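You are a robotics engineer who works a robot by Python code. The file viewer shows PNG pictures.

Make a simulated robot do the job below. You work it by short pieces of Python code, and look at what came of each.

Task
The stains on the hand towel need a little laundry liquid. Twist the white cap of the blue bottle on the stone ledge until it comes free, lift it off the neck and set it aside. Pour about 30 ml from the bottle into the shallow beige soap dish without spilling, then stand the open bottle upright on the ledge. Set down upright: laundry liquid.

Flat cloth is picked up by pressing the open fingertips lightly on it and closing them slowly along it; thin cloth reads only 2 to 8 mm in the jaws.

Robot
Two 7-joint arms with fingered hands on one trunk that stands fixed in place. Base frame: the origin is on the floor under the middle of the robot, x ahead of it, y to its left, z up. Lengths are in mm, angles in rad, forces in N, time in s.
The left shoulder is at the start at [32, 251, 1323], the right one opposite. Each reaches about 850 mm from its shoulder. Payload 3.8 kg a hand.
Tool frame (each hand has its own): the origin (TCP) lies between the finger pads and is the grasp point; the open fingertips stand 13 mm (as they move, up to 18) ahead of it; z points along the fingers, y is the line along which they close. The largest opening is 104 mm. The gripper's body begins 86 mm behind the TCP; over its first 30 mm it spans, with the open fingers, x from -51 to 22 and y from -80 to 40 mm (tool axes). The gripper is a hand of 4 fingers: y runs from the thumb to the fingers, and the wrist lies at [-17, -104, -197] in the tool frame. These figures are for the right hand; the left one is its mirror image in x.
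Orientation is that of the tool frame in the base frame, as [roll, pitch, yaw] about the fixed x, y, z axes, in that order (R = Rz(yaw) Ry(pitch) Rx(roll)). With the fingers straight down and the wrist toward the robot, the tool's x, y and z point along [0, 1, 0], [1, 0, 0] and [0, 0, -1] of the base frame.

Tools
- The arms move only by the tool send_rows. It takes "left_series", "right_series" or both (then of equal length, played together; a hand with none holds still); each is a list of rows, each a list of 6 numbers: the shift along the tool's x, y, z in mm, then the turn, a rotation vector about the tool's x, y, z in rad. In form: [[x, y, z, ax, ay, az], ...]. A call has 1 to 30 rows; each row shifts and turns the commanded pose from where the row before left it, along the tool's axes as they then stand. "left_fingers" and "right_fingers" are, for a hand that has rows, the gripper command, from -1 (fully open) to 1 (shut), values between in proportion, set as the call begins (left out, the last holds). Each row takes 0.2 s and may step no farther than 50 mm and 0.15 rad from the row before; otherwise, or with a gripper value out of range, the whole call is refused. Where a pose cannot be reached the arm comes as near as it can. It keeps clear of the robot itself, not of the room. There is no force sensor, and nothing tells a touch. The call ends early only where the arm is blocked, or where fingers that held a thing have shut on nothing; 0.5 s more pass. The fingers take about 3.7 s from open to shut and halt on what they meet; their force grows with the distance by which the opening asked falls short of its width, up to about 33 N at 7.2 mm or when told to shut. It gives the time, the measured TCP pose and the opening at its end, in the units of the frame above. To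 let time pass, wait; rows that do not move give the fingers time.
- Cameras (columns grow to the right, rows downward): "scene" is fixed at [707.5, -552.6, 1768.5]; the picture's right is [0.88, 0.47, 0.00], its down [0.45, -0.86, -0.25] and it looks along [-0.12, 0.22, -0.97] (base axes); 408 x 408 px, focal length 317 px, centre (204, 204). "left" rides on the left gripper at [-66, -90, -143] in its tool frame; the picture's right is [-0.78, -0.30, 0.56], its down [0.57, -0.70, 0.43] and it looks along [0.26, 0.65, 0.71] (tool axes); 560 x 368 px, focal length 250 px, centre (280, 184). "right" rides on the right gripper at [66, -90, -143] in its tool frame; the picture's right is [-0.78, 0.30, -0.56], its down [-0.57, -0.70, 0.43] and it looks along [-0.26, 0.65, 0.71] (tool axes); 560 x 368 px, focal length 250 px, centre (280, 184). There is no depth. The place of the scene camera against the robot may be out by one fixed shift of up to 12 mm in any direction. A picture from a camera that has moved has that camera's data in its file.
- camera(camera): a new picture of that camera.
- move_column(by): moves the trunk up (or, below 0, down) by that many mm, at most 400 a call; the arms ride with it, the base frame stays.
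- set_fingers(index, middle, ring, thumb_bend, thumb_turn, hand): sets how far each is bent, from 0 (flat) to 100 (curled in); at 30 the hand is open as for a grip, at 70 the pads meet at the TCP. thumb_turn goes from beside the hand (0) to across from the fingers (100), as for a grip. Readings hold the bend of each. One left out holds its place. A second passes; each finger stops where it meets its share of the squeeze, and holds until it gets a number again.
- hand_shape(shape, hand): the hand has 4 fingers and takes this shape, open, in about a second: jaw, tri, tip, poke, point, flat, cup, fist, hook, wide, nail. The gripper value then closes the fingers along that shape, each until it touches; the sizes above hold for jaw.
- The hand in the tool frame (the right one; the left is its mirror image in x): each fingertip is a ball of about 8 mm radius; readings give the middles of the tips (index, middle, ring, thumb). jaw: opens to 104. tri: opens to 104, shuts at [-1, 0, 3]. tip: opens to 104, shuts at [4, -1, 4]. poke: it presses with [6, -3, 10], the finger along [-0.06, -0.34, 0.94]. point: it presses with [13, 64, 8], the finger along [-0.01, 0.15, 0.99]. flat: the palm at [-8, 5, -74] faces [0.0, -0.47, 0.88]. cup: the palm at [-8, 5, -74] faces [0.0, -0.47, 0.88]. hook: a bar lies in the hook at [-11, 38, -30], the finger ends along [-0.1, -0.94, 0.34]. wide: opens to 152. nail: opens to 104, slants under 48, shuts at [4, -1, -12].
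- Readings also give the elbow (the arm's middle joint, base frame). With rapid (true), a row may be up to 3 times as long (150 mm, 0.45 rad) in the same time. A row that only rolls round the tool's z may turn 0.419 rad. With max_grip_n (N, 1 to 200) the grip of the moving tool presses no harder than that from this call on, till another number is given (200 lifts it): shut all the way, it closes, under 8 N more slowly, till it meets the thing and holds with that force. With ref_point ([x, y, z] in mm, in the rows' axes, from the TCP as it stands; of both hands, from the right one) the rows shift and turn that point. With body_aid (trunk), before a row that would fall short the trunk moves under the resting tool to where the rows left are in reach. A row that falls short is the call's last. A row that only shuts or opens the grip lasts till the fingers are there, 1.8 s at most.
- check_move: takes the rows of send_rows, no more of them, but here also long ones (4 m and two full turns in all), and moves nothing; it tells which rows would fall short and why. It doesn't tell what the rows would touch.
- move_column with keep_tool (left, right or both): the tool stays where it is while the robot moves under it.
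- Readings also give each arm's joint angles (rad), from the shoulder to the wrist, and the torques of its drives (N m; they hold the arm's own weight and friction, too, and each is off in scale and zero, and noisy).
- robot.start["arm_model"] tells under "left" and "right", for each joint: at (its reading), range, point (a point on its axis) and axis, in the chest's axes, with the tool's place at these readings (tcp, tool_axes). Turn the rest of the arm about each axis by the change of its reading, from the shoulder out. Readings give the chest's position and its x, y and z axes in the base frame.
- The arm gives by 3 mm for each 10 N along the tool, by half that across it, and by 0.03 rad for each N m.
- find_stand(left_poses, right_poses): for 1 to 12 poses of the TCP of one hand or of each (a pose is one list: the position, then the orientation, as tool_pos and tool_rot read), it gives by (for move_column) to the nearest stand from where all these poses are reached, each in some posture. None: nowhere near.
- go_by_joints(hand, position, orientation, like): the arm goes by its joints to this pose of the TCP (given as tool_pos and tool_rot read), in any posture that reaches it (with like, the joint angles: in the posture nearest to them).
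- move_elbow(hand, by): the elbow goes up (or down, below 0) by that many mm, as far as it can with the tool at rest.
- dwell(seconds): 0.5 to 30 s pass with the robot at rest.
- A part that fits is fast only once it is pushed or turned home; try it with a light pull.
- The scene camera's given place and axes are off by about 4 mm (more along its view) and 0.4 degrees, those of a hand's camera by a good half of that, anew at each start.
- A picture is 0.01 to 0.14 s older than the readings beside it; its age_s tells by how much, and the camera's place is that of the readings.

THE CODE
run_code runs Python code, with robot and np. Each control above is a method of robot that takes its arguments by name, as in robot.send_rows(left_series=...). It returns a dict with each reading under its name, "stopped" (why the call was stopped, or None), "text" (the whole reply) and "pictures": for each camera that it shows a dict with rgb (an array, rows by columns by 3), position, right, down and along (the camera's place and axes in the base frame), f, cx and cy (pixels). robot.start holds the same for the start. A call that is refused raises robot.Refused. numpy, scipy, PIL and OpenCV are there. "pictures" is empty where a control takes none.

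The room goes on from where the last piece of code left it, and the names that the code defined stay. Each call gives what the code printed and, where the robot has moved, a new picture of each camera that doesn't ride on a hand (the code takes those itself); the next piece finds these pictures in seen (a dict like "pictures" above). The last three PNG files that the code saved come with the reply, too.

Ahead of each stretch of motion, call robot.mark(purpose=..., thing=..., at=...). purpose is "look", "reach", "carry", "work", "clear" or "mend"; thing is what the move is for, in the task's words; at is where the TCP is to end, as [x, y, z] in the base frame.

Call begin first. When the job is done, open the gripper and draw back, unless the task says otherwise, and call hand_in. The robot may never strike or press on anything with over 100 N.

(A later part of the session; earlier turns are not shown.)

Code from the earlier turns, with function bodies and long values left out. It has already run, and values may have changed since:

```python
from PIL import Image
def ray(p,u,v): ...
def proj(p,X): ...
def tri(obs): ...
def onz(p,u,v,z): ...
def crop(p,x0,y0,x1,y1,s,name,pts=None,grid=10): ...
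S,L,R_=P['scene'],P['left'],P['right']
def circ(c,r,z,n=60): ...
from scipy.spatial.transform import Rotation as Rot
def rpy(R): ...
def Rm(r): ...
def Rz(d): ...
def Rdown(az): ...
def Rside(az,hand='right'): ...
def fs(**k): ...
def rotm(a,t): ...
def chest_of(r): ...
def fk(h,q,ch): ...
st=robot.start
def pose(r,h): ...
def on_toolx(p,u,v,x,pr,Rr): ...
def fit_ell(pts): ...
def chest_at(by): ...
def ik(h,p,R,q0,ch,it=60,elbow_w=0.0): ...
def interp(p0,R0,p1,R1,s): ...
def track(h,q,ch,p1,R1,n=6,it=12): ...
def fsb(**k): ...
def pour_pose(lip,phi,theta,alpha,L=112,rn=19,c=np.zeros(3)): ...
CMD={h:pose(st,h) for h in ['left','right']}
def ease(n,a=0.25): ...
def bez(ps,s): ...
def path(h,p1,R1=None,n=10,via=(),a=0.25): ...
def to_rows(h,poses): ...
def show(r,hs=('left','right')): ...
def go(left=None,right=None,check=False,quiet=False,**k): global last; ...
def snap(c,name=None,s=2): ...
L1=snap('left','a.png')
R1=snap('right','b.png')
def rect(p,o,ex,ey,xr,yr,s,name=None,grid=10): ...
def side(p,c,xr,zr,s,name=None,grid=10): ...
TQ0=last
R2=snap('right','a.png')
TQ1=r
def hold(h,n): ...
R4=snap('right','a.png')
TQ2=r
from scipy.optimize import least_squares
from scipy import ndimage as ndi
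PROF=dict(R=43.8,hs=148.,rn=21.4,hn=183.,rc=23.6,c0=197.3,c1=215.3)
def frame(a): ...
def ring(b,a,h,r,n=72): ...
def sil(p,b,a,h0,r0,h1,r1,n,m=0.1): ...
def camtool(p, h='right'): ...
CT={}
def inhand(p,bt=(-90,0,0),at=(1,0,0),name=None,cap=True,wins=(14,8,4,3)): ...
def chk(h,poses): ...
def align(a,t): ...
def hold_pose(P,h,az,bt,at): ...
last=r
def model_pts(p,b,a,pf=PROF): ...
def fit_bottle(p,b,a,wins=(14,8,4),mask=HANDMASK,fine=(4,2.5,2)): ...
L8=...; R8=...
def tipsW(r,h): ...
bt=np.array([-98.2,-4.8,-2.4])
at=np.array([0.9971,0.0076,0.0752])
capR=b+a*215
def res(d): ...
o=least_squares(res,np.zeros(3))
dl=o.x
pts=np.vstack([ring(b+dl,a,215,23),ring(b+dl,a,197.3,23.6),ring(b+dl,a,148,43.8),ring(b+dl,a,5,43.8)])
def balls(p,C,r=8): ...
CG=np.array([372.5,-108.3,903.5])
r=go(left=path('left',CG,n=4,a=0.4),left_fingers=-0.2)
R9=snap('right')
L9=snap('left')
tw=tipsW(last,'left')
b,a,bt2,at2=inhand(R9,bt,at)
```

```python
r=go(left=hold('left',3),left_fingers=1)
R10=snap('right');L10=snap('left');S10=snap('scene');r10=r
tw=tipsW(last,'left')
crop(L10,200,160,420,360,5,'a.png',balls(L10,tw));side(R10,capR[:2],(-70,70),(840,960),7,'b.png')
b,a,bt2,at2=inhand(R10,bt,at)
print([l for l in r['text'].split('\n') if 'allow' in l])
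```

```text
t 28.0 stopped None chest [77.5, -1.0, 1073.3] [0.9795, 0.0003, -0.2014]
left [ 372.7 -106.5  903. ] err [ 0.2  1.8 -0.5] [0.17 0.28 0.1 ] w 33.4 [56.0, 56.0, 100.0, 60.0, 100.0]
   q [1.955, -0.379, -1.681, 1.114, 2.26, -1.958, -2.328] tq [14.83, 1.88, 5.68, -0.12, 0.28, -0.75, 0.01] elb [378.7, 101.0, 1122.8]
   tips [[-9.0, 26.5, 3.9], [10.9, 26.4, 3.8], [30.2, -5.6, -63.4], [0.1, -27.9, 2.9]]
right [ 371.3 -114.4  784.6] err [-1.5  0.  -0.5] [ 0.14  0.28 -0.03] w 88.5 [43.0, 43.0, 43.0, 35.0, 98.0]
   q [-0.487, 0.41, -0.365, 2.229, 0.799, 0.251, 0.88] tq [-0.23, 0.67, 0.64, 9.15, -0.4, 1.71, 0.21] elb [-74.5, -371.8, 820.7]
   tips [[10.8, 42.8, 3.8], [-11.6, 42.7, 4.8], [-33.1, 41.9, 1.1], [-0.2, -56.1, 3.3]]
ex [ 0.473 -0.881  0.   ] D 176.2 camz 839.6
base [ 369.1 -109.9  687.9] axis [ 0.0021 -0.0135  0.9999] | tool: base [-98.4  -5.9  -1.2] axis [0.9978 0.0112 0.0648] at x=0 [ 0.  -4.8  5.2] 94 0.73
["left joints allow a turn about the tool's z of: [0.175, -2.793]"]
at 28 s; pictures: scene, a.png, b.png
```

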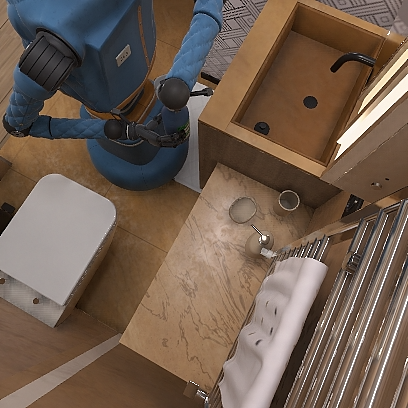

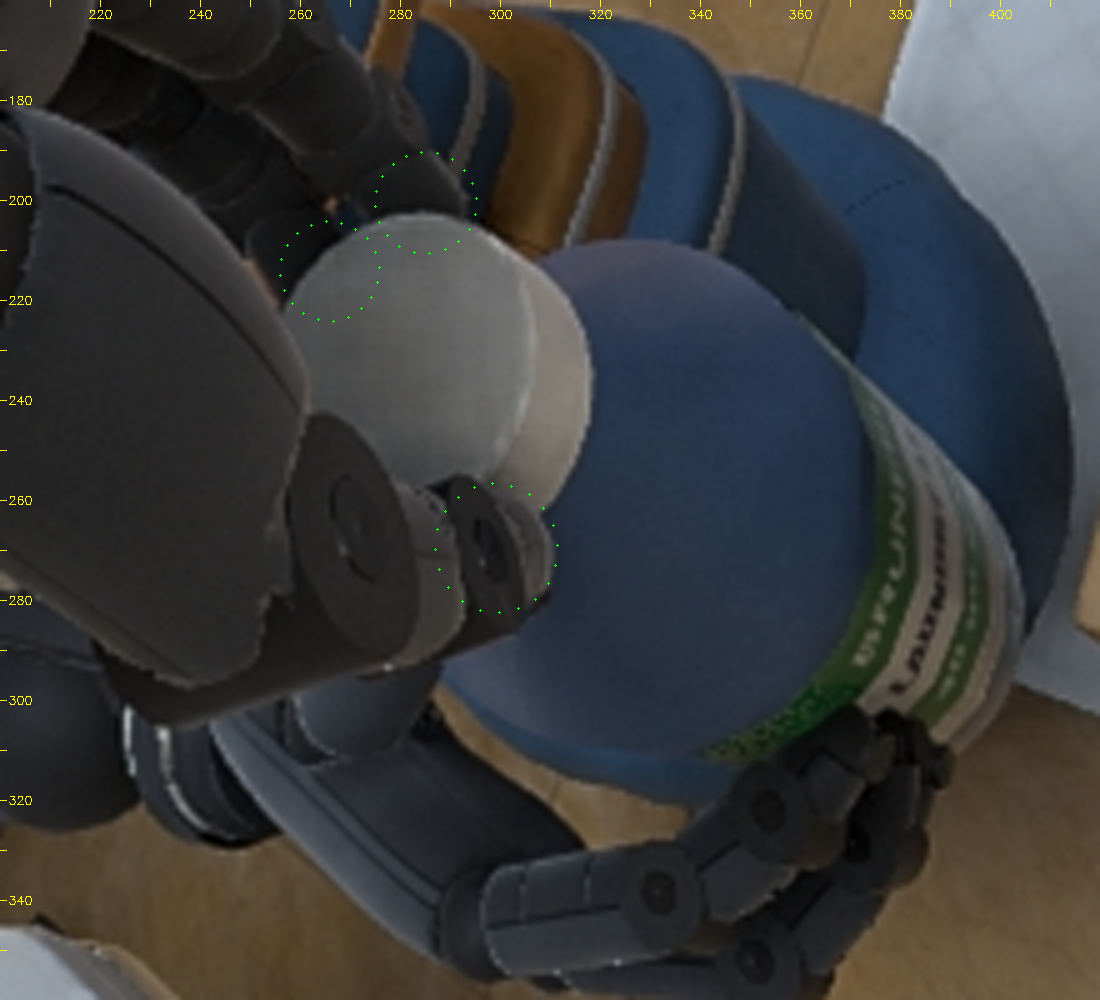

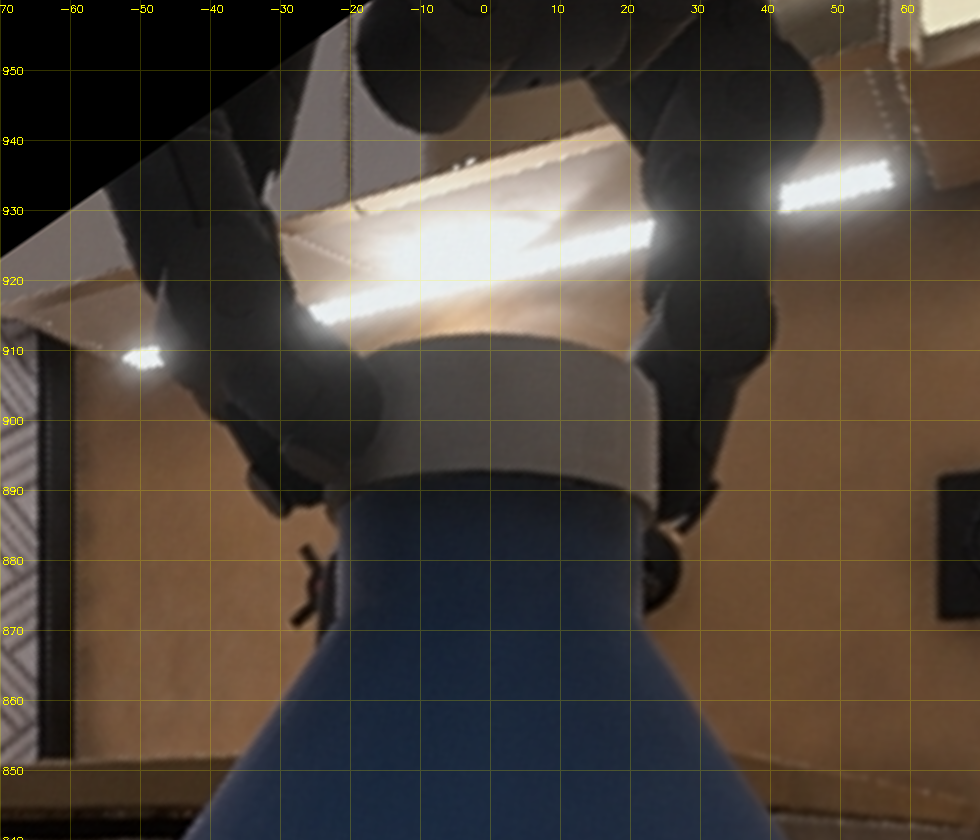

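```python
def twist(a0,a1,n,z0,z1,a=0.25):
    return [(np.r_[CG[:2],z0+(z1-z0)*s],Rdown(a0+(a1-a0)*s)) for s in ease(n,a)]
print(chk('left',twist(-222,66,24,903.5,905.5,0.001)))
robot.mark(purpose='work',thing='white cap',at=CG.round().tolist())
r=go(left=twist(-222,-187,7,903.5,903.7,0.3))
R11=snap('right');L11=snap('left');S11=snap('scene')
crop(L11,200,160,440,368,5,'a.png');side(R11,capR[:2],(-70,70),(840,960),7,'b.png')
b,a,bt2,at2=inhand(R11,bt,at)
Image.fromarray(np.hstack([crop(S10,140,90,210,160,8,'c.png'),crop(S11,140,90,210,160,8,'c.png')])).save('c.png')
print([l for l in r['text'].split('\n') if 'allow' in l])
```

```text
every row is in reach
t 29.9 stopped None chest [77.6, -0.9, 1073.3] [0.9795, 0.0002, -0.2015]
left [ 370.8 -108.7  903.8] err [-1.7 -0.4  0.1] [0.   0.03 0.11] w 30.6 [55.0, 57.0, 100.0, 60.0, 98.0]
   q [1.909, -0.209, -1.635, 1.236, 2.354, -1.686, -1.803] tq [15.16, 1.79, 6.43, -0.83, 0.17, -0.02, 0.02] elb [395.0, 154.9, 1111.4]
   tips [[-9.0, 26.5, 3.9], [10.3, 25.1, 3.9], [29.8, -4.3, -63.1], [-4.3, -28.0, 2.5]]
right [ 371.1 -113.9  784.2] err [-1.7  0.5 -0.9] [0.08 0.29 0.49] w 88.5 [43.0, 43.0, 43.0, 35.0, 98.0]
   q [-0.483, 0.421, -0.367, 2.229, 0.801, 0.248, 0.883] tq [-0.64, -0.29, 0.81, 9.94, -0.58, 1.67, 0.05] elb [-72.7, -370.8, 819.3]
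   tips [[10.8, 42.8, 3.8], [-11.6, 42.7, 4.8], [-33.1, 41.9, 1.1], [-0.2, -54.8, 3.0]]
ex [ 0.474 -0.88   0.   ] D 174.6 camz 839.1
base [ 370.  -107.2  686.8] axis [-0.0002 -0.0199  0.9998] | tool: base [-98.8  -6.4  -0.1] axis [0.9984 0.0152 0.0551] at x=0 [ 0.  -4.8  5.3] 91 0.59
["left joints allow a turn about the tool's z of: [0.698, -2.094]"]
at 30 s; pictures: scene, a.png, b.png, c.png
```

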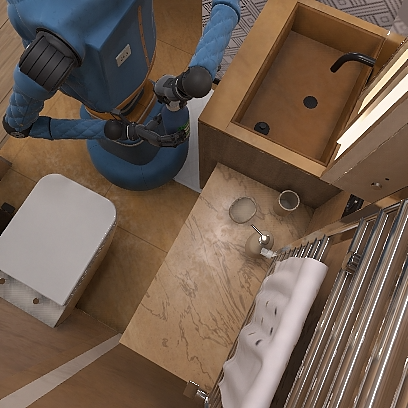

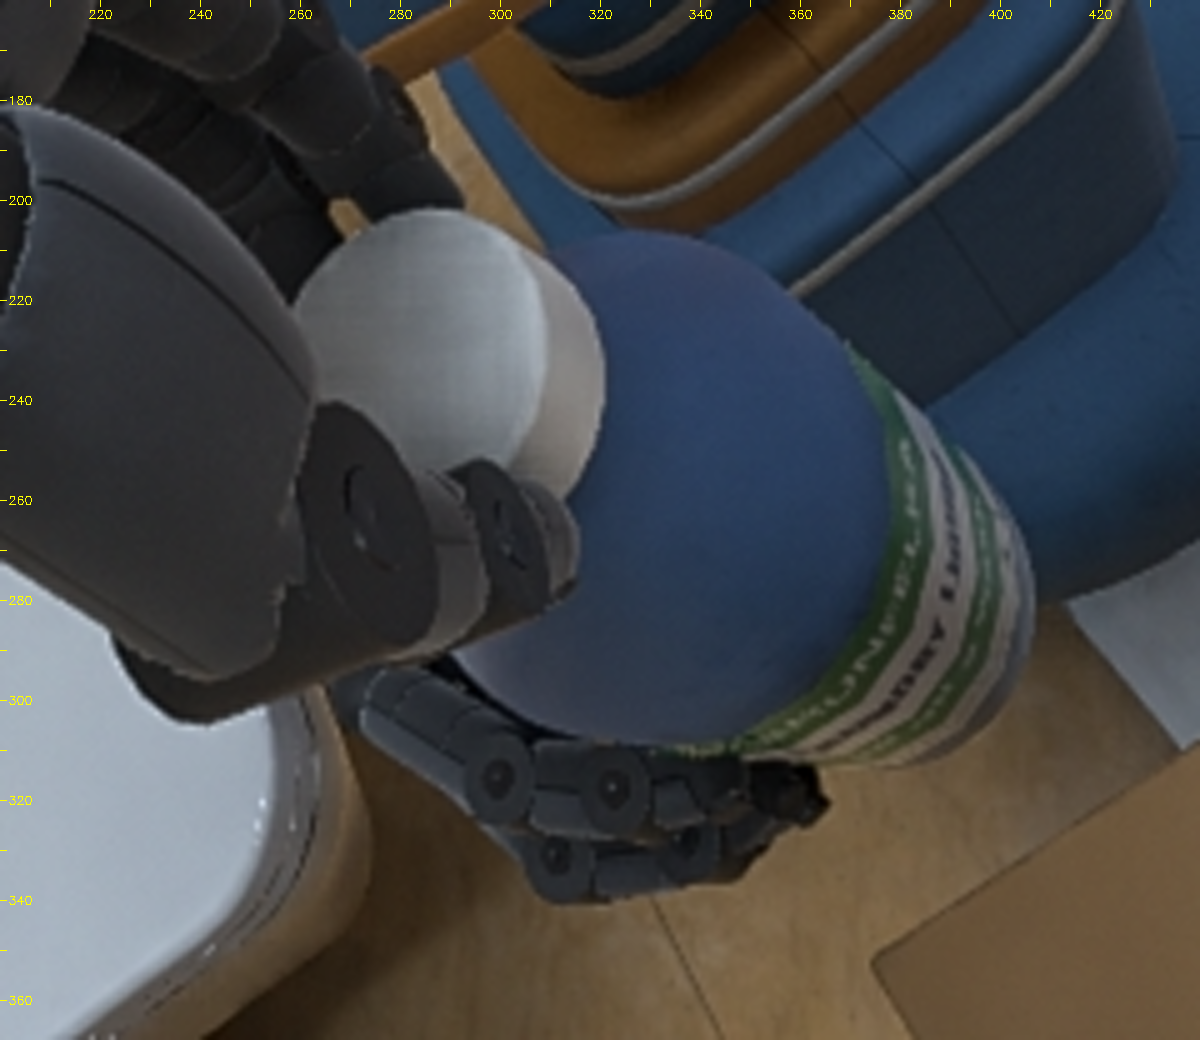

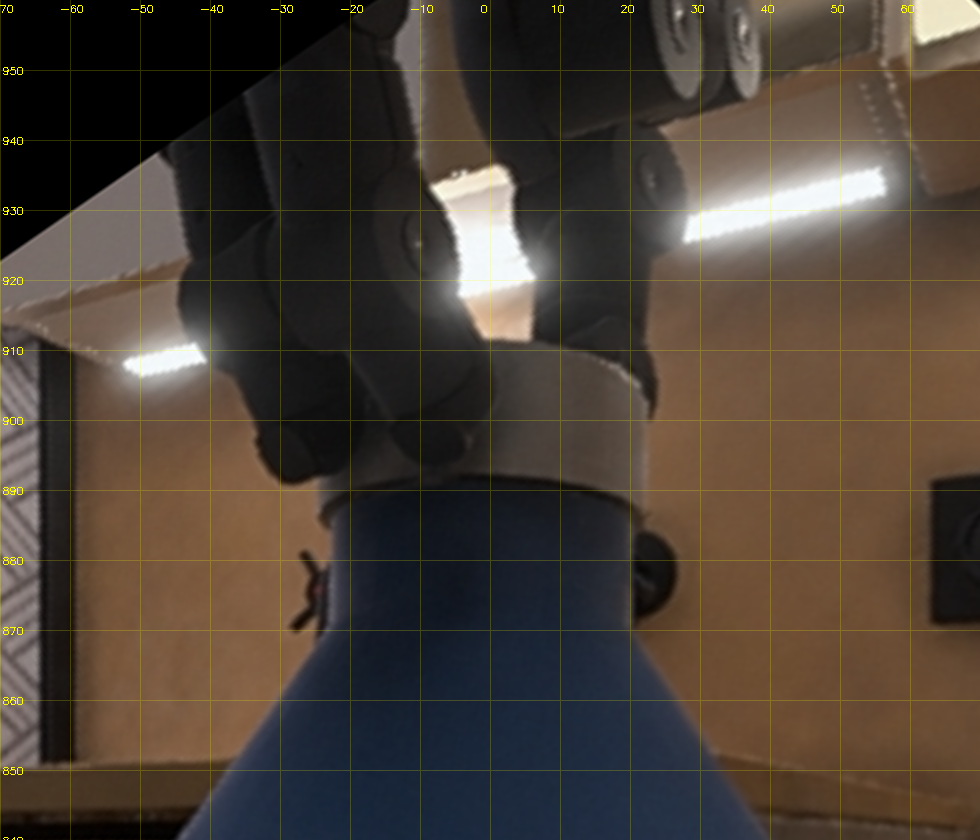

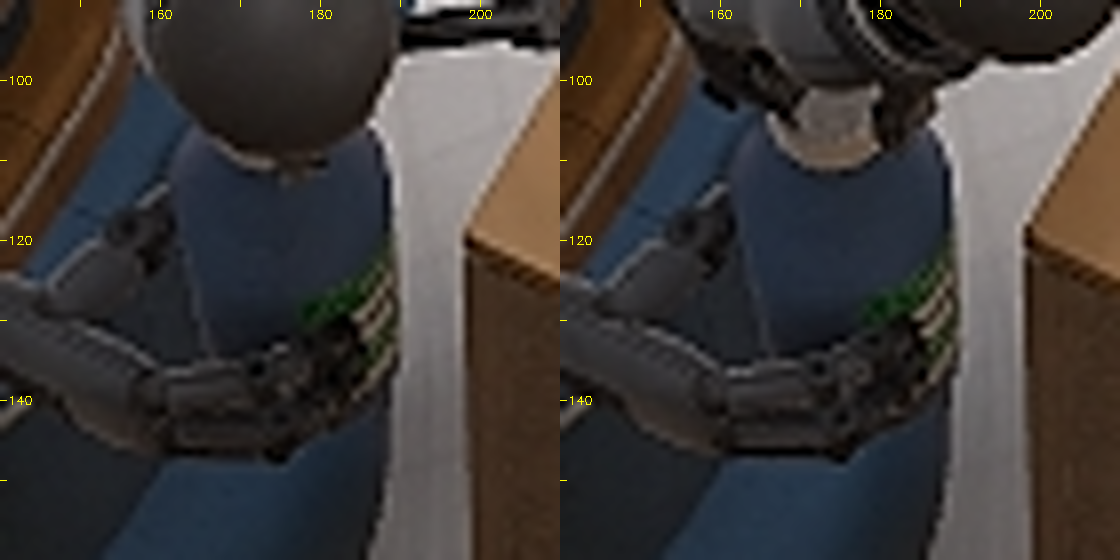

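```python
r=go(left=twist(-187,-70,17,903.7,904.6,0.15))
R12=snap('right');L12=snap('left');S12=snap('scene')
crop(L12,200,160,440,368,5,'a.png');side(R12,capR[:2],(-70,70),(840,960),7,'b.png')
b,a,bt2,at2=inhand(R12,bt,at)
Image.fromarray(np.hstack([crop(S10,140,90,210,160,8,'c.png'),crop(S12,140,90,210,160,8,'c.png')])).save('c.png')
print([l for l in r['text'].split('\n') if 'allow' in l])
print(chk('left',twist(-70,66,24,904.6,905.5,0.001)))
```

```text
t 33.9 stopped None chest [78.4, -1.3, 1072.3] [0.9793, 0.0002, -0.2023]
left [ 371.6 -106.4  905.6] err [-0.9  1.9  1. ] [0.17 0.12 0.11] w 30.7 [56.0, 56.0, 100.0, 60.0, 100.0]
   q [2.447, 0.084, -2.021, 2.1, 1.4, -0.471, 1.004] tq [13.38, 2.94, 5.24, -3.51, -0.44, 0.17, 0.06] elb [355.2, 251.8, 1261.8]
   tips [[-9.0, 26.5, 3.9], [10.3, 25.2, 4.9], [29.8, -4.3, -63.1], [-0.1, -29.0, 3.1]]
right [ 371.4 -114.1  784.4] err [-1.4  0.3 -0.7] [-0.04  0.42  0.2 ] w 89.2 [43.0, 43.0, 42.0, 35.0, 98.0]
   q [-0.487, 0.417, -0.361, 2.234, 0.803, 0.243, 0.881] tq [-0.61, 0.05, -0.14, 9.71, -0.7, 1.64, 0.01] elb [-72.6, -371.5, 819.2]
   tips [[10.8, 42.8, 3.8], [-11.6, 42.7, 4.8], [-33.1, 41.9, 1.1], [-0.2, -54.8, 3.0]]
ex [ 0.478 -0.878  0.   ] D 175.1 camz 839.7
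base [ 369.2 -109.9  687.3] axis [ 0.0088 -0.0036  1.    ] | tool: base [-98.7  -6.   -1.9] axis [0.9972 0.0132 0.0732] at x=0 [ 0.  -4.7  5.3] 93 0.53
["left joints allow a turn about the tool's z of: [0.0, -2.269]"]
every row is in reach
at 34 s; pictures: scene, a.png, b.png, c.png
```

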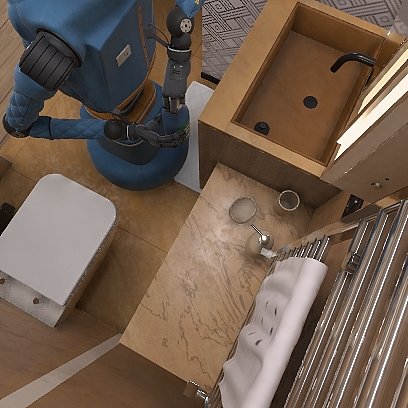

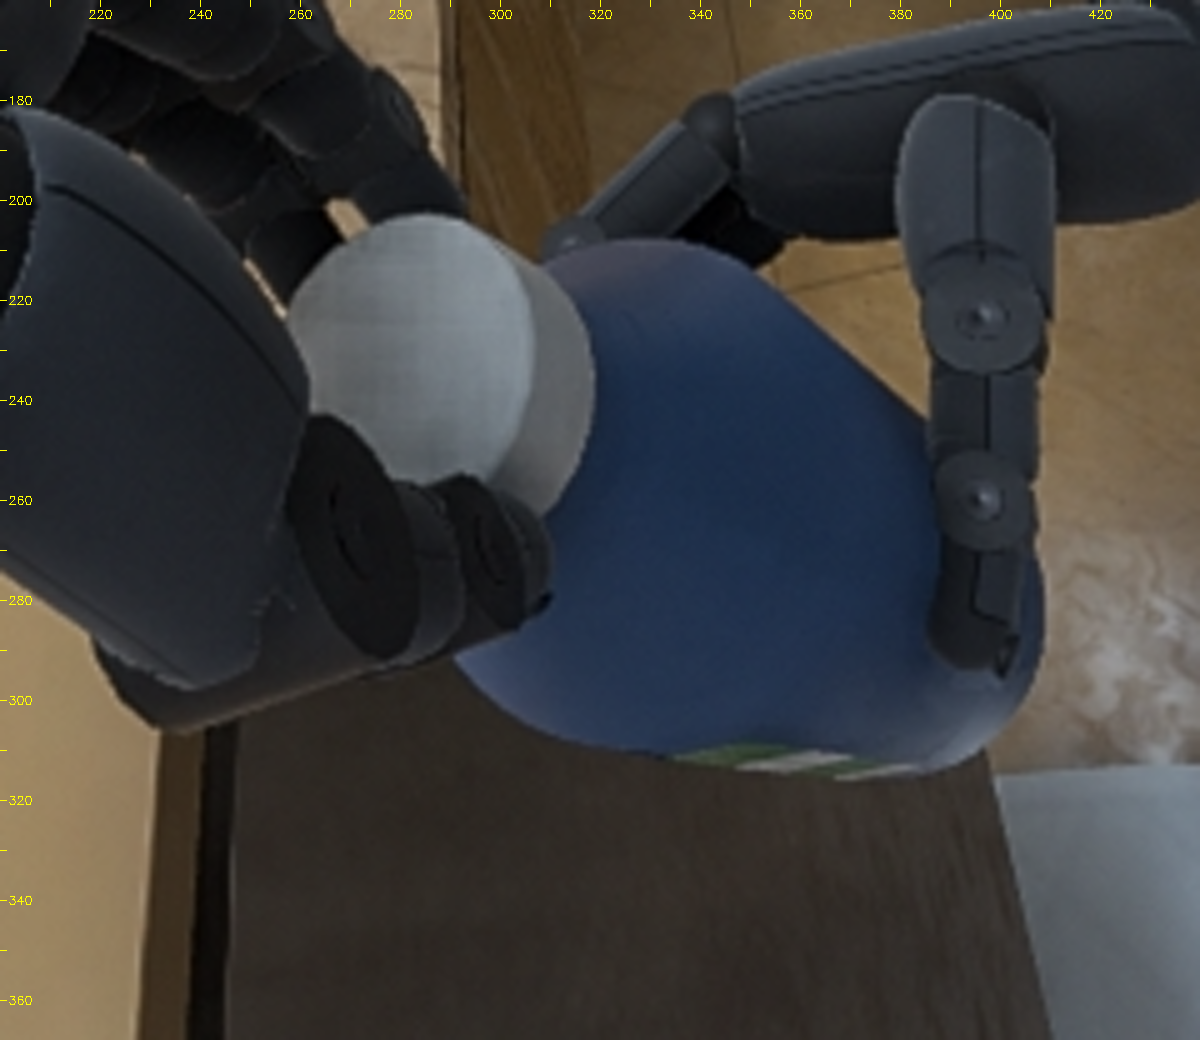

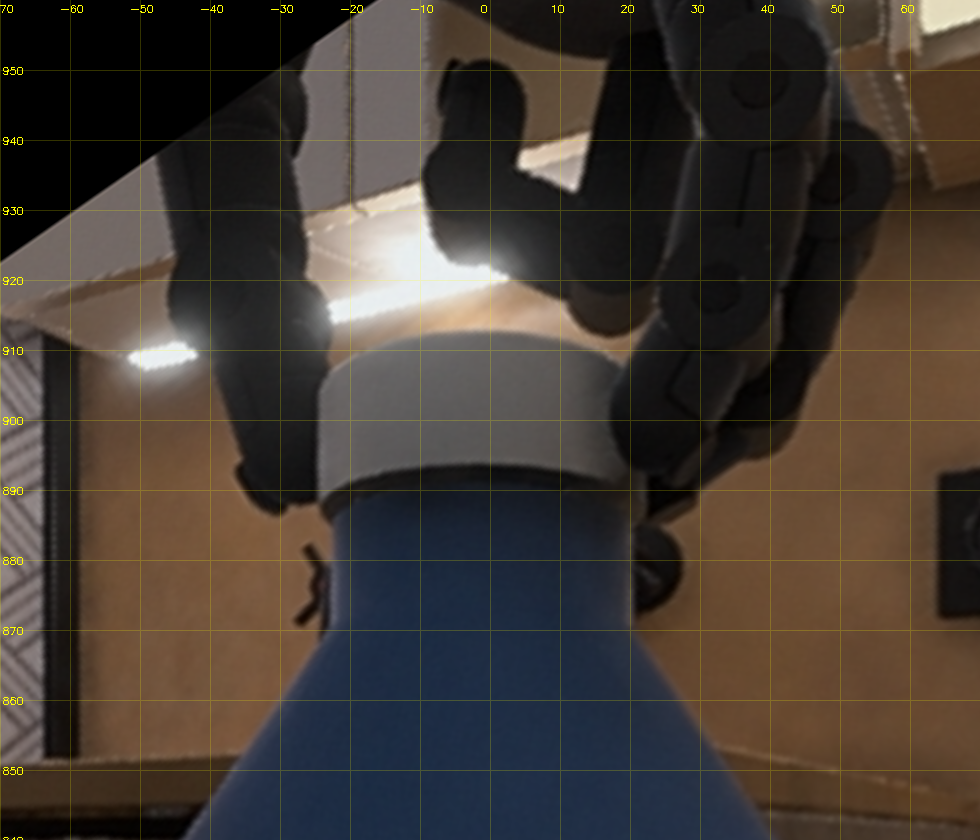

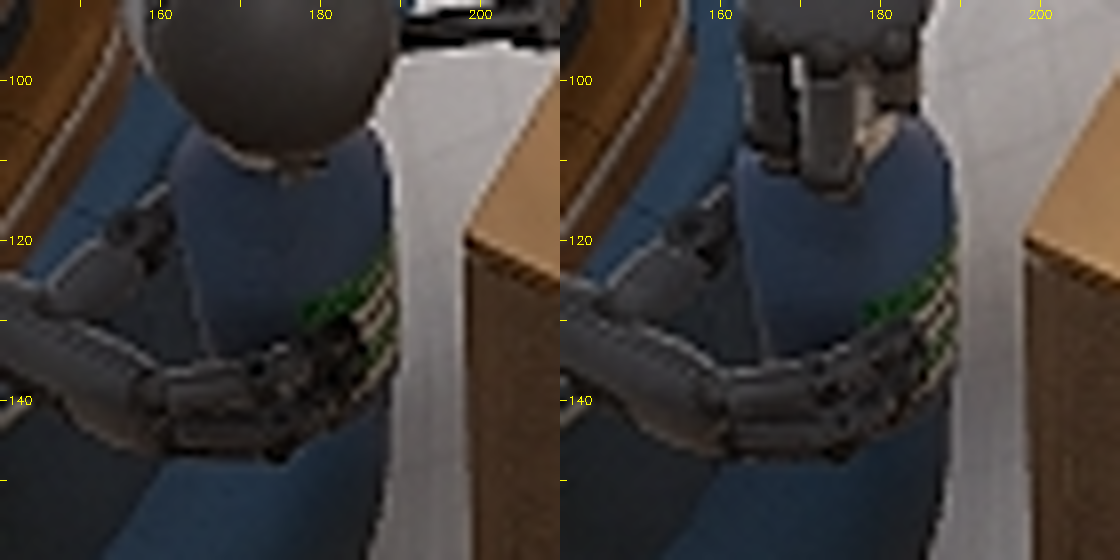

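```python
def counter(d,n,a=0.25):
    p0,R0=CMD['right'];c=p0+R0@(bt+at*206)
    return [(c+Rz(d*s)@(p0-c),Rz(d*s)@R0) for s in ease(n,a)]
pL=twist(-70,66,20,904.6,905.8,0.15);pR=counter(-14,20,0.15)
r=go(pL,pR,check=True)
if 'fall short' not in r['text']:
    r=go(pL,pR)
    R13=snap('right');L13=snap('left');S13=snap('scene')
    crop(L13,200,160,440,368,5,'a.png');side(R13,capR[:2],(-70,70),(840,960),7,'b.png')
    b,a,bt2,at2=inhand(R13,bt,at)
    print([l for l in r['text'].split('\n') if 'allow' in l])
```

```text
left_series 20 0.1 0.14
right_series 20 0.1 0.014
every row is in reach
left fingertips at the last pose, as now bent (base frame): [[390.0, -88.0, 902.0], [372.0, -80.0, 902.0], [343.0, -99.0, 970.0], [360.0, -134.0, 903.0]]
right fingertips at the last pose, as now bent (base frame): [[401.0, -143.0, 796.0], [403.0, -142.0, 774.0], [402.0, -143.0, 752.0], [333.0, -73.0, 785.0]]
t 38.4 stopped None chest [78.2, -1.7, 1072.5] [0.9794, 0.0002, -0.2019]
left [ 371.7 -107.8  907.4] err [-0.8  0.5  1.6] [-0.11  0.11  0.3 ] w 30.9 [56.0, 56.0, 100.0, 60.0, 100.0]
   q [2.084, -0.408, -1.672, 1.489, 1.792, -2.011, 2.997] tq [12.25, 3.33, 5.55, -0.92, -0.31, -0.76, 0.1] elb [366.3, 94.6, 1153.7]
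   tips [[-9.0, 26.5, 3.9], [10.3, 25.2, 4.9], [29.8, -4.3, -63.1], [-0.1, -29.0, 3.1]]
right [ 368.9 -114.5  783.6] err [-2.3 -0.1 -1.5] [0.01 0.45 0.45] w 89.2 [43.0, 43.0, 42.0, 35.0, 98.0]
   q [-0.595, 0.141, -0.356, 2.225, 0.738, 0.311, 0.723] tq [-1.97, -2.23, -1.38, 9.35, -0.64, 1.4, 0.13] elb [-115.3, -285.5, 823.5]
   tips [[10.8, 42.8, 3.8], [-11.6, 42.7, 4.8], [-33.1, 41.9, 1.1], [0.2, -54.7, 1.5]]
ex [ 0.25  -0.968  0.   ] D 177.4 camz 839.3
base [ 367.1 -109.2  686.3] axis [ 0.0154 -0.0006  0.9999] | tool: base [-98.8  -5.9  -1.8] axis [0.9967 0.0135 0.0804] at x=0 [ 0.  -4.5  6.2] 95 0.6
["left joints allow a turn about the tool's z of: [5.236, 0.0]", "right joints allow a turn about the tool's z of: [0.175, -4.189]"]
at 38 s; pictures: scene, a.png, b.png
```

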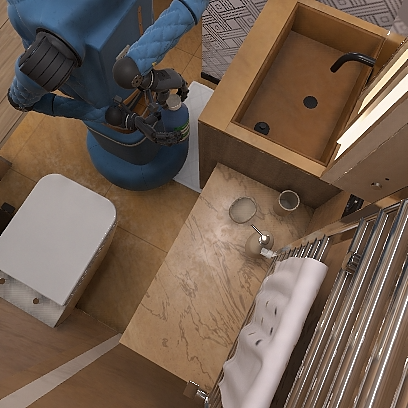

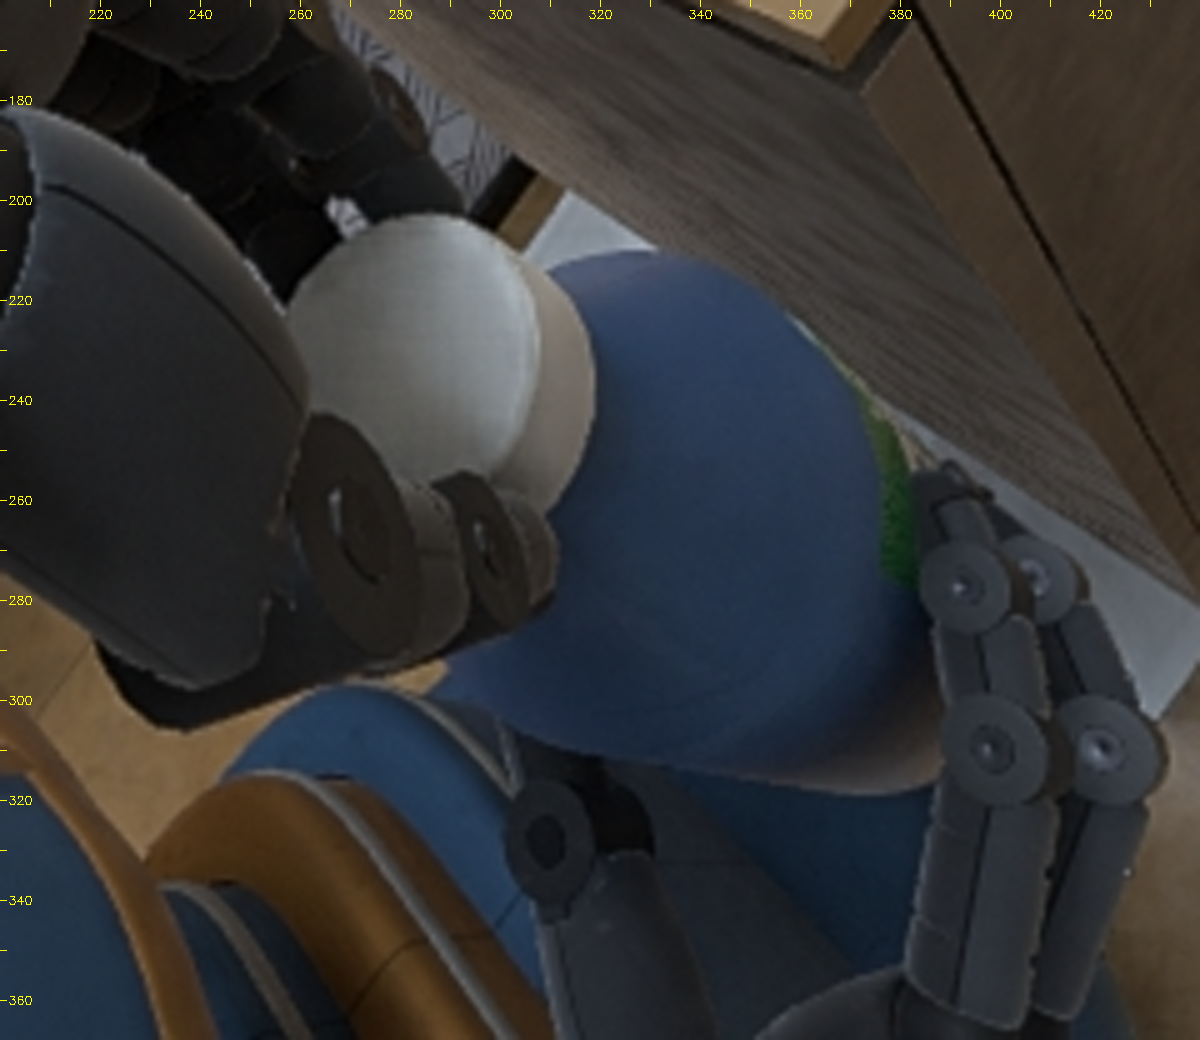

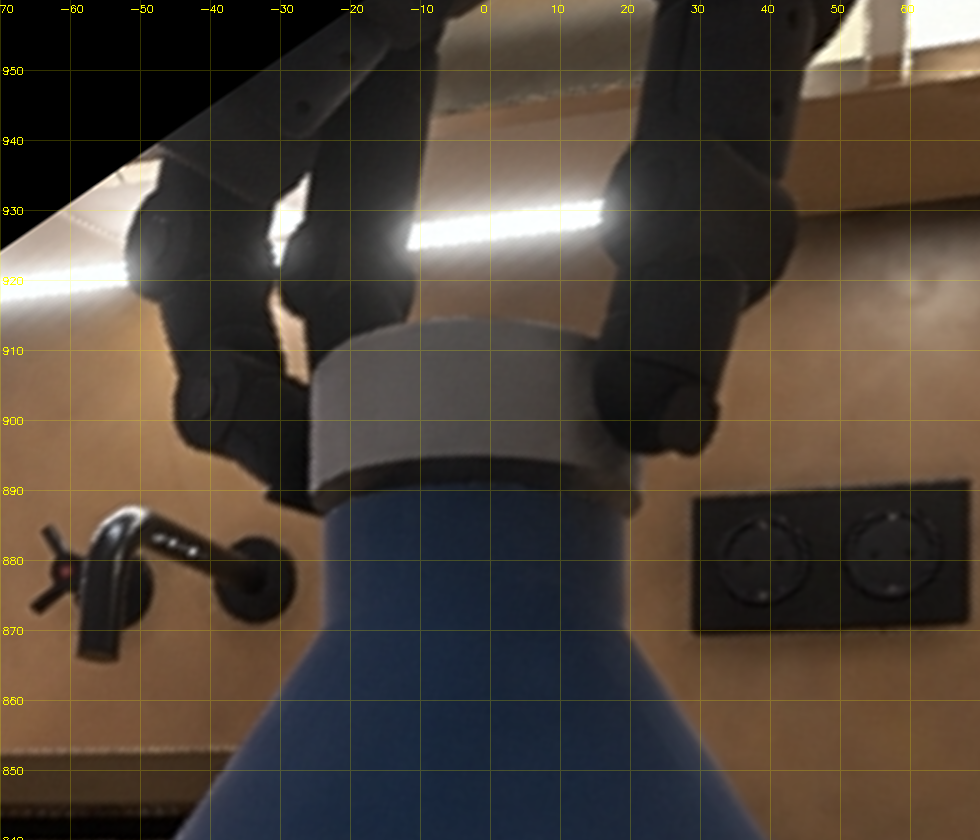

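```python
def cap_h(p):
    b,a,_,_=inhand(p,bt,at);c=p['position']-b;cr=c-(c@a)*a;e1=cr/np.linalg.norm(cr)
    h=np.arange(192,214,0.05);uv=proj(p,b+h[:,None]*a+23.6*e1)
    v=ndi.map_coordinates(p['rgb'][...,0].astype(float),[uv[:,1]-.5,uv[:,0]-.5],order=1)
    return round(h[ndi.gaussian_filter1d(v,6,order=1).argmax()],2)
print([cap_h(p) for p in [R9,R10,R11,R12,R13]])
r=go(left=path('left',CMD['left'][0]+[0,0,4],n=2,a=0.4))
R14=snap('right');print(cap_h(R14));side(R14,capR[:2],(-70,70),(840,960),7,'b.png')
```

```text
base [ 371.2 -110.6  687. ] axis [-0.0008 -0.0044  1.    ] | tool: base [-98.6  -5.3  -1.8] axis [0.9974 0.0075 0.0713] at x=0 [ 0.  -4.5  5.3] 94 0.59
base [ 369.1 -109.9  687.9] axis [ 0.0021 -0.0135  0.9999] | tool: base [-98.4  -5.9  -1.2] axis [0.9978 0.0112 0.0648] at x=0 [ 0.  -4.8  5.2] 94 0.73
base [ 370.  -107.2  686.8] axis [-0.0002 -0.0199  0.9998] | tool: base [-98.8  -6.4  -0.1] axis [0.9984 0.0152 0.0551] at x=0 [ 0.  -4.8  5.3] 91 0.59
base [ 369.2 -109.9  687.3] axis [ 0.0088 -0.0036  1.    ] | tool: base [-98.7  -6.   -1.9] axis [0.9972 0.0132 0.0732] at x=0 [ 0.  -4.7  5.3] 93 0.53
base [ 367.1 -109.2  686.3] axis [ 0.0154 -0.0006  0.9999] | tool: base [-98.8  -5.9  -1.8] axis [0.9967 0.0135 0.0804] at x=0 [ 0.  -4.5  6.2] 95 0.6
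[np.float64(213.6), np.float64(213.6), np.float64(198.2), np.float64(199.05), np.float64(200.7)]
t 39.6 stopped None chest [78.2, -1.7, 1072.5] [0.9794, 0.0002, -0.2019]
left [ 372.6 -106.9  909.6] err [ 0.1  1.4 -0.2] [-0.11  0.11  0.3 ] w 30.9 [56.0, 56.0, 100.0, 60.0, 100.0]
   q [2.091, -0.407, -1.667, 1.485, 1.794, -2.016, 2.99] tq [12.66, 2.85, 5.72, -1.06, -0.17, -1.08, 0.16] elb [365.4, 97.4, 1159.4]
   tips [[-9.0, 26.5, 3.9], [10.3, 25.2, 4.9], [29.8, -4.3, -63.1], [-0.6, -27.9, 3.4]]
right [ 370.4 -114.2  785.1] err [-0.8  0.2 -0. ] [0.16 0.2  0.22] w 88.9 [43.0, 43.0, 43.0, 35.0, 98.0]
   q [-0.592, 0.138, -0.36, 2.222, 0.737, 0.319, 0.721] tq [-1.87, -2.29, -1.01, 9.03, -0.43, 1.34, 0.16] elb [-114.3, -284.4, 824.4]
   tips [[10.8, 42.8, 3.8], [-11.6, 42.7, 4.8], [-33.1, 41.9, 1.1], [0.1, -55.7, 2.7]]
base [ 367.  -108.9  688.1] axis [0.0167 0.0013 0.9999] | tool: base [-98.5  -6.2  -2.4] axis [0.996  0.0163 0.0878] at x=0 [ 0.  -4.6  6.3] 94 0.55
203.4
ex [ 0.242 -0.97   0.   ] D 177.6 camz 839.7
at 40 s; pictures: scene, b.png
```

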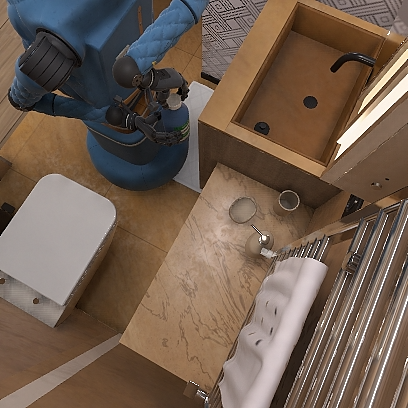

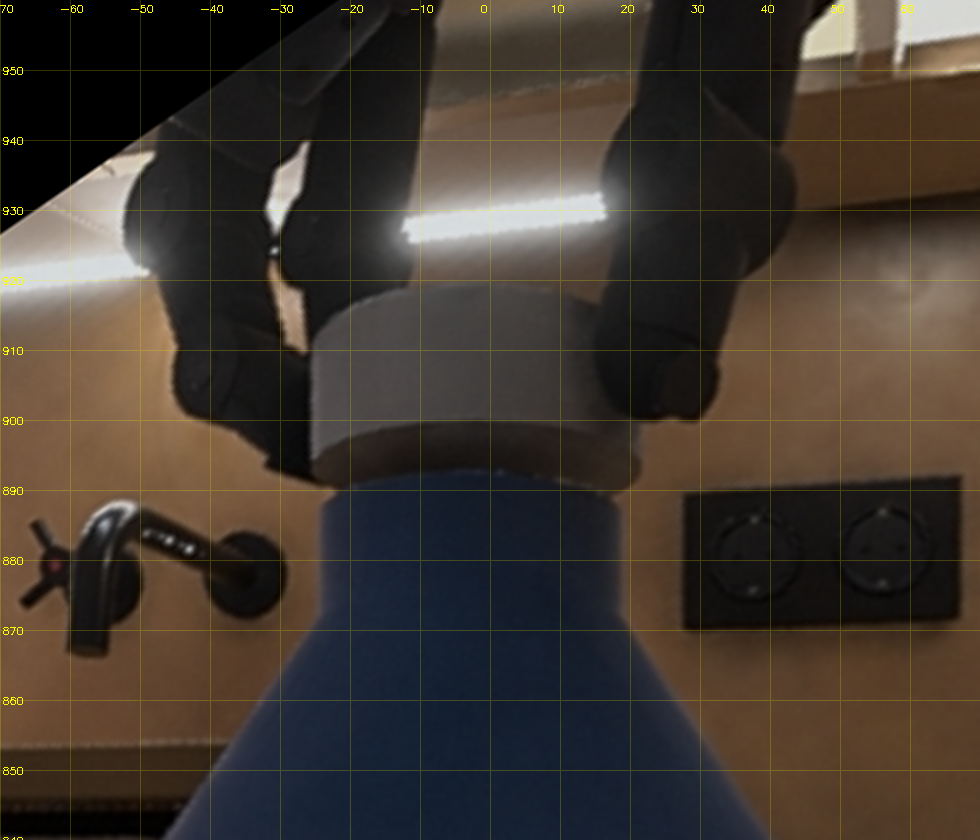

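```python
PROF['H']=198.
CAPDST=np.array([502,-25,876.])
robot.mark(purpose='carry',thing='white cap',at=CAPDST.tolist())
pL=path('left',CMD['left'][0]+[0,0,7],Rdown(64),n=2,a=0.4)
print(chk('left',pL))
r=go(left=pL,quiet=True)
R15=snap('right');b,a,bt2,at2=inhand(R15,bt,at);side(R15,capR[:2],(-70,70),(840,960),7,'b.png')
show(r)
if b[2]<690.5 and not r['stopped']:
    pL=path('left',[424,-68,930],Rdown(35),n=7,via=[[380,-102,932]],a=0.3)
    print(chk('left',pL))
    r=go(left=pL)
    L16=snap('left','a.png');R16=snap('right');b,a,bt2,at2=inhand(R16,bt,at,name='c.png',cap=False)
```

```text
every row is in reach
base [ 366.7 -109.4  687.8] axis [0.0185 0.0048 0.9998] | tool: base [-98.5  -6.1  -2.7] axis [0.9957 0.0145 0.091 ] at x=0 [ 0.  -4.6  6.3] 95 0.6
ex [ 0.242 -0.97   0.   ] D 177.8 camz 839.6
t 40.5 stopped None chest [78.1, -1.7, 1072.5] [0.9794, 0.0002, -0.2019]
left [ 373.1 -108.1  917.5] err [0.6 0.2 0.7] [-0.06  0.35  0.3 ] w 30.9 [56.0, 56.0, 100.0, 60.0, 100.0]
   q [2.105, -0.401, -1.651, 1.492, 1.789, -2.025, 2.958] tq [12.28, 2.79, 6.18, -1.07, -0.17, -1.07, 0.16] elb [364.7, 98.0, 1160.1]
   tips [[-9.0, 26.5, 3.9], [10.3, 25.2, 4.9], [29.8, -4.3, -63.1], [-0.6, -27.9, 3.4]]
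right [ 370.3 -114.3  785. ] err [-0.9  0.1 -0.1] [0.16 0.2  0.22] w 88.7 [43.0, 43.0, 42.0, 36.0, 98.0]
   q [-0.592, 0.138, -0.36, 2.222, 0.737, 0.318, 0.721] tq [-1.73, -1.79, -1.07, 8.84, -0.51, 1.41, 0.21] elb [-114.3, -284.4, 824.4]
   tips [[10.8, 42.8, 3.8], [-11.6, 42.7, 4.8], [-33.1, 41.9, 1.1], [0.2, -56.2, 2.2]]
every row is in reach
t 42.4 stopped None chest [78.6, -1.4, 1071.8] [0.9792, 0.0002, -0.2027]
left [423.9 -67.8 930.9] err [-0.1  0.2  0.9] [-0.17  0.14  0.25] w 30.9 [56.0, 56.0, 100.0, 60.0, 100.0]
   q [2.183, -0.148, -1.684, 1.789, 1.548, -1.838, 2.478] tq [13.46, 3.17, 5.81, -1.12, -0.49, -0.69, 0.17] elb [384.0, 174.9, 1191.7]
   tips [[-9.0, 26.5, 3.9], [10.3, 25.2, 4.9], [29.8, -4.3, -63.1], [-0.6, -27.9, 3.4]]
right [ 368.9 -114.8  785.5] err [-2.3 -0.4  0.4] [0.16 0.2  0.22] w 88.7 [43.0, 43.0, 43.0, 36.0, 98.0]
   q [-0.593, 0.141, -0.361, 2.225, 0.745, 0.319, 0.714] tq [-1.34, -1.71, -1.18, 8.78, -0.54, 1.44, 0.23] elb [-115.5, -286.9, 822.7]
   tips [[10.8, 42.8, 3.8], [-11.6, 42.7, 4.8], [-33.1, 41.9, 1.1], [0.2, -56.2, 2.2]]
base [ 367.  -108.3  687.5] axis [0.0214 0.0063 0.9998] | tool: base [-98.4  -6.1  -3. ] axis [0.9956 0.0143 0.093 ] at x=0 [ 0.  -4.7  6.2] 94 0.61
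at 42 s; pictures: scene, b.png, a.png, c.png
```

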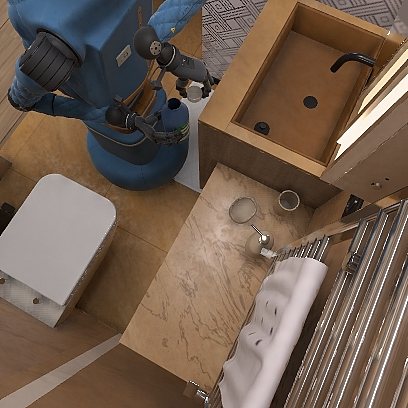

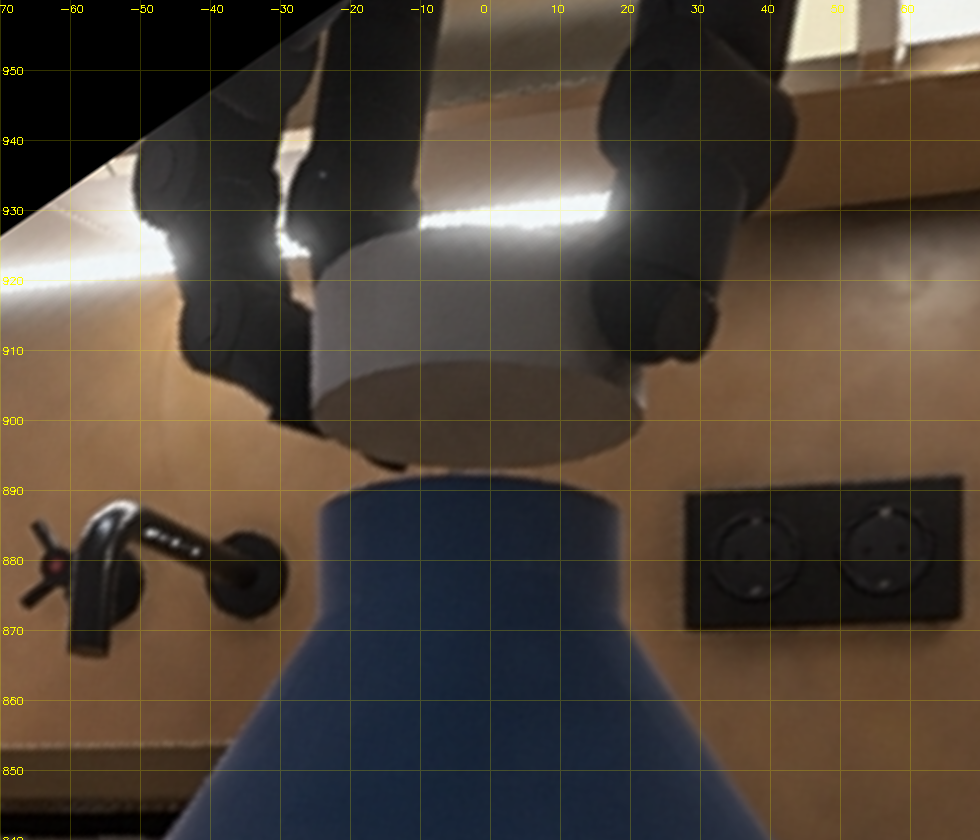

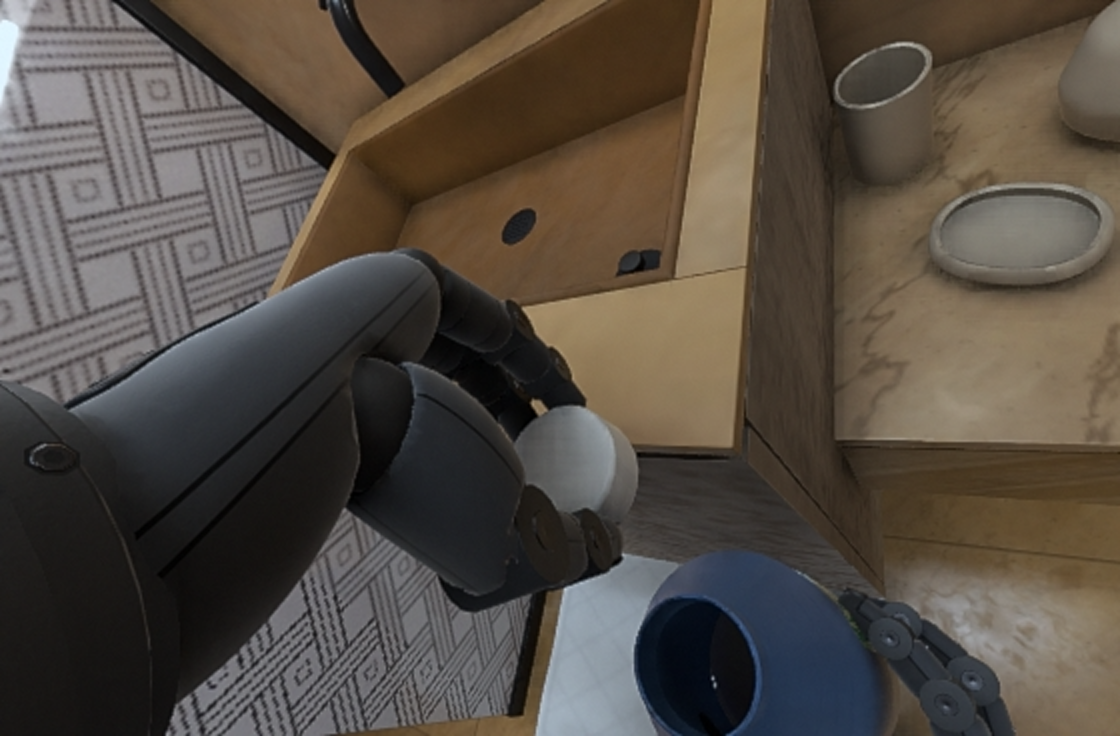

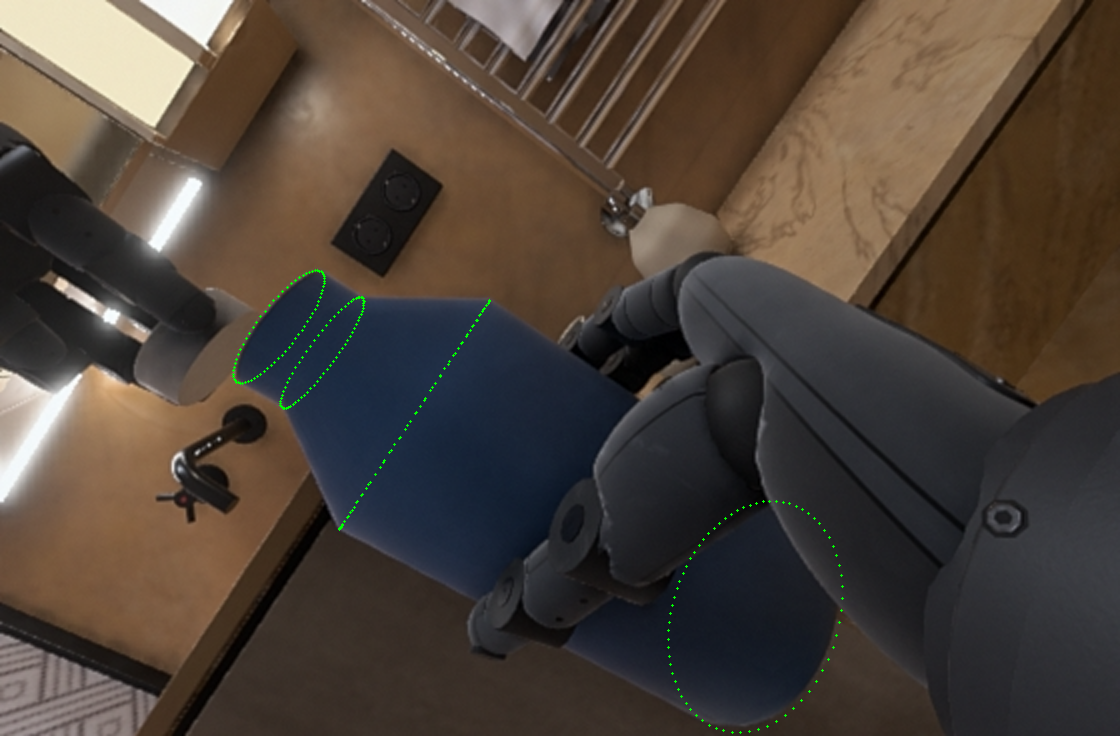

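```python
def avg(c,n=4):
    ps=[snap(c) for i in range(n)];p=dict(ps[-1]);p['f32']=np.mean([q['rgb'].astype(float) for q in ps],0);p['rgb']=p['f32'].round().astype(np.uint8)
    print('noise',np.abs(ps[0]['rgb'].astype(float)-ps[1]['rgb']).mean());return p
LA=avg('left',4)
q=dict(LA);q['rgb']=(np.clip(LA['f32']/70,0,1)**0.8*255).astype(np.uint8)
mouth=b+a*198
# shift so that the mouth matches
o=least_squares(lambda d:np.r_[proj(LA,ring(b+d,a,198,21.4)).min(0)-[317.3,297.5],proj(LA,ring(b+d,a,198,21.4)).max(0)[0]-380.7,(d-dl)*0.05],dl);d2=o.x;print(d2,o.fun)
A1=crop(q,305,285,395,368,8,'a.png')
A2=crop(q,305,285,395,368,8,'a.png',np.vstack([ring(b+d2,a,198,21.4),ring(b+d2,a,198,19.4),ring(b+d2,a,183,19.4)]+[ring(b+d2,a,h,42,200) for h in [2,40,80,120]]))
Image.fromarray(np.hstack([A1,A2])).save('a.png')
crop(LA,455,80,560,155,10,'b.png')
print('counter corner',tri([(LA,733/2,447/2),(L8,856/2,588/2),(L,771/2,360/2)]))
print('seam',tri([(LA,744/2,267/2),(L,703/2,277/2),(R_,263/2,122/2),(S,672/3,394/3)]))
print('basin corner',tri([(LA,675/2,278/2),(L,661/2,305/2),(R_,215/2,84/2),(S,693/3,362/3)]))
print('ledge corner',tri([(LA,835/2,439/2),(R_,100+82/5,50+513/5),(S,160+408/7,150+87/7)]))
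crop(R16,0,110,170,260,6,'c.png')
```

```text
noise 2.6033773291925466
[-1.81823244  2.1143224   6.36653037] [ 0.00013418 -0.00428395 -0.00228377 -0.12843258 -0.10018168 -0.03015651]
counter corner (array([ 453.1, -104. ,  863.9]), [0.8, 1.1, 0.4])
seam (array([ 547.4, -106.3,  863.5]), [4.6, 2.4, 3.6, 4.3])
basin corner (array([549.7, -66.8, 863.4]), [2.7, 1.9, 4.3, 1.2])
ledge corner (array([ 542.1, -111.6,  608.7]), [5.3, 2.4, 4.1])
at 42 s; pictures: a.png, b.png, c.png
```

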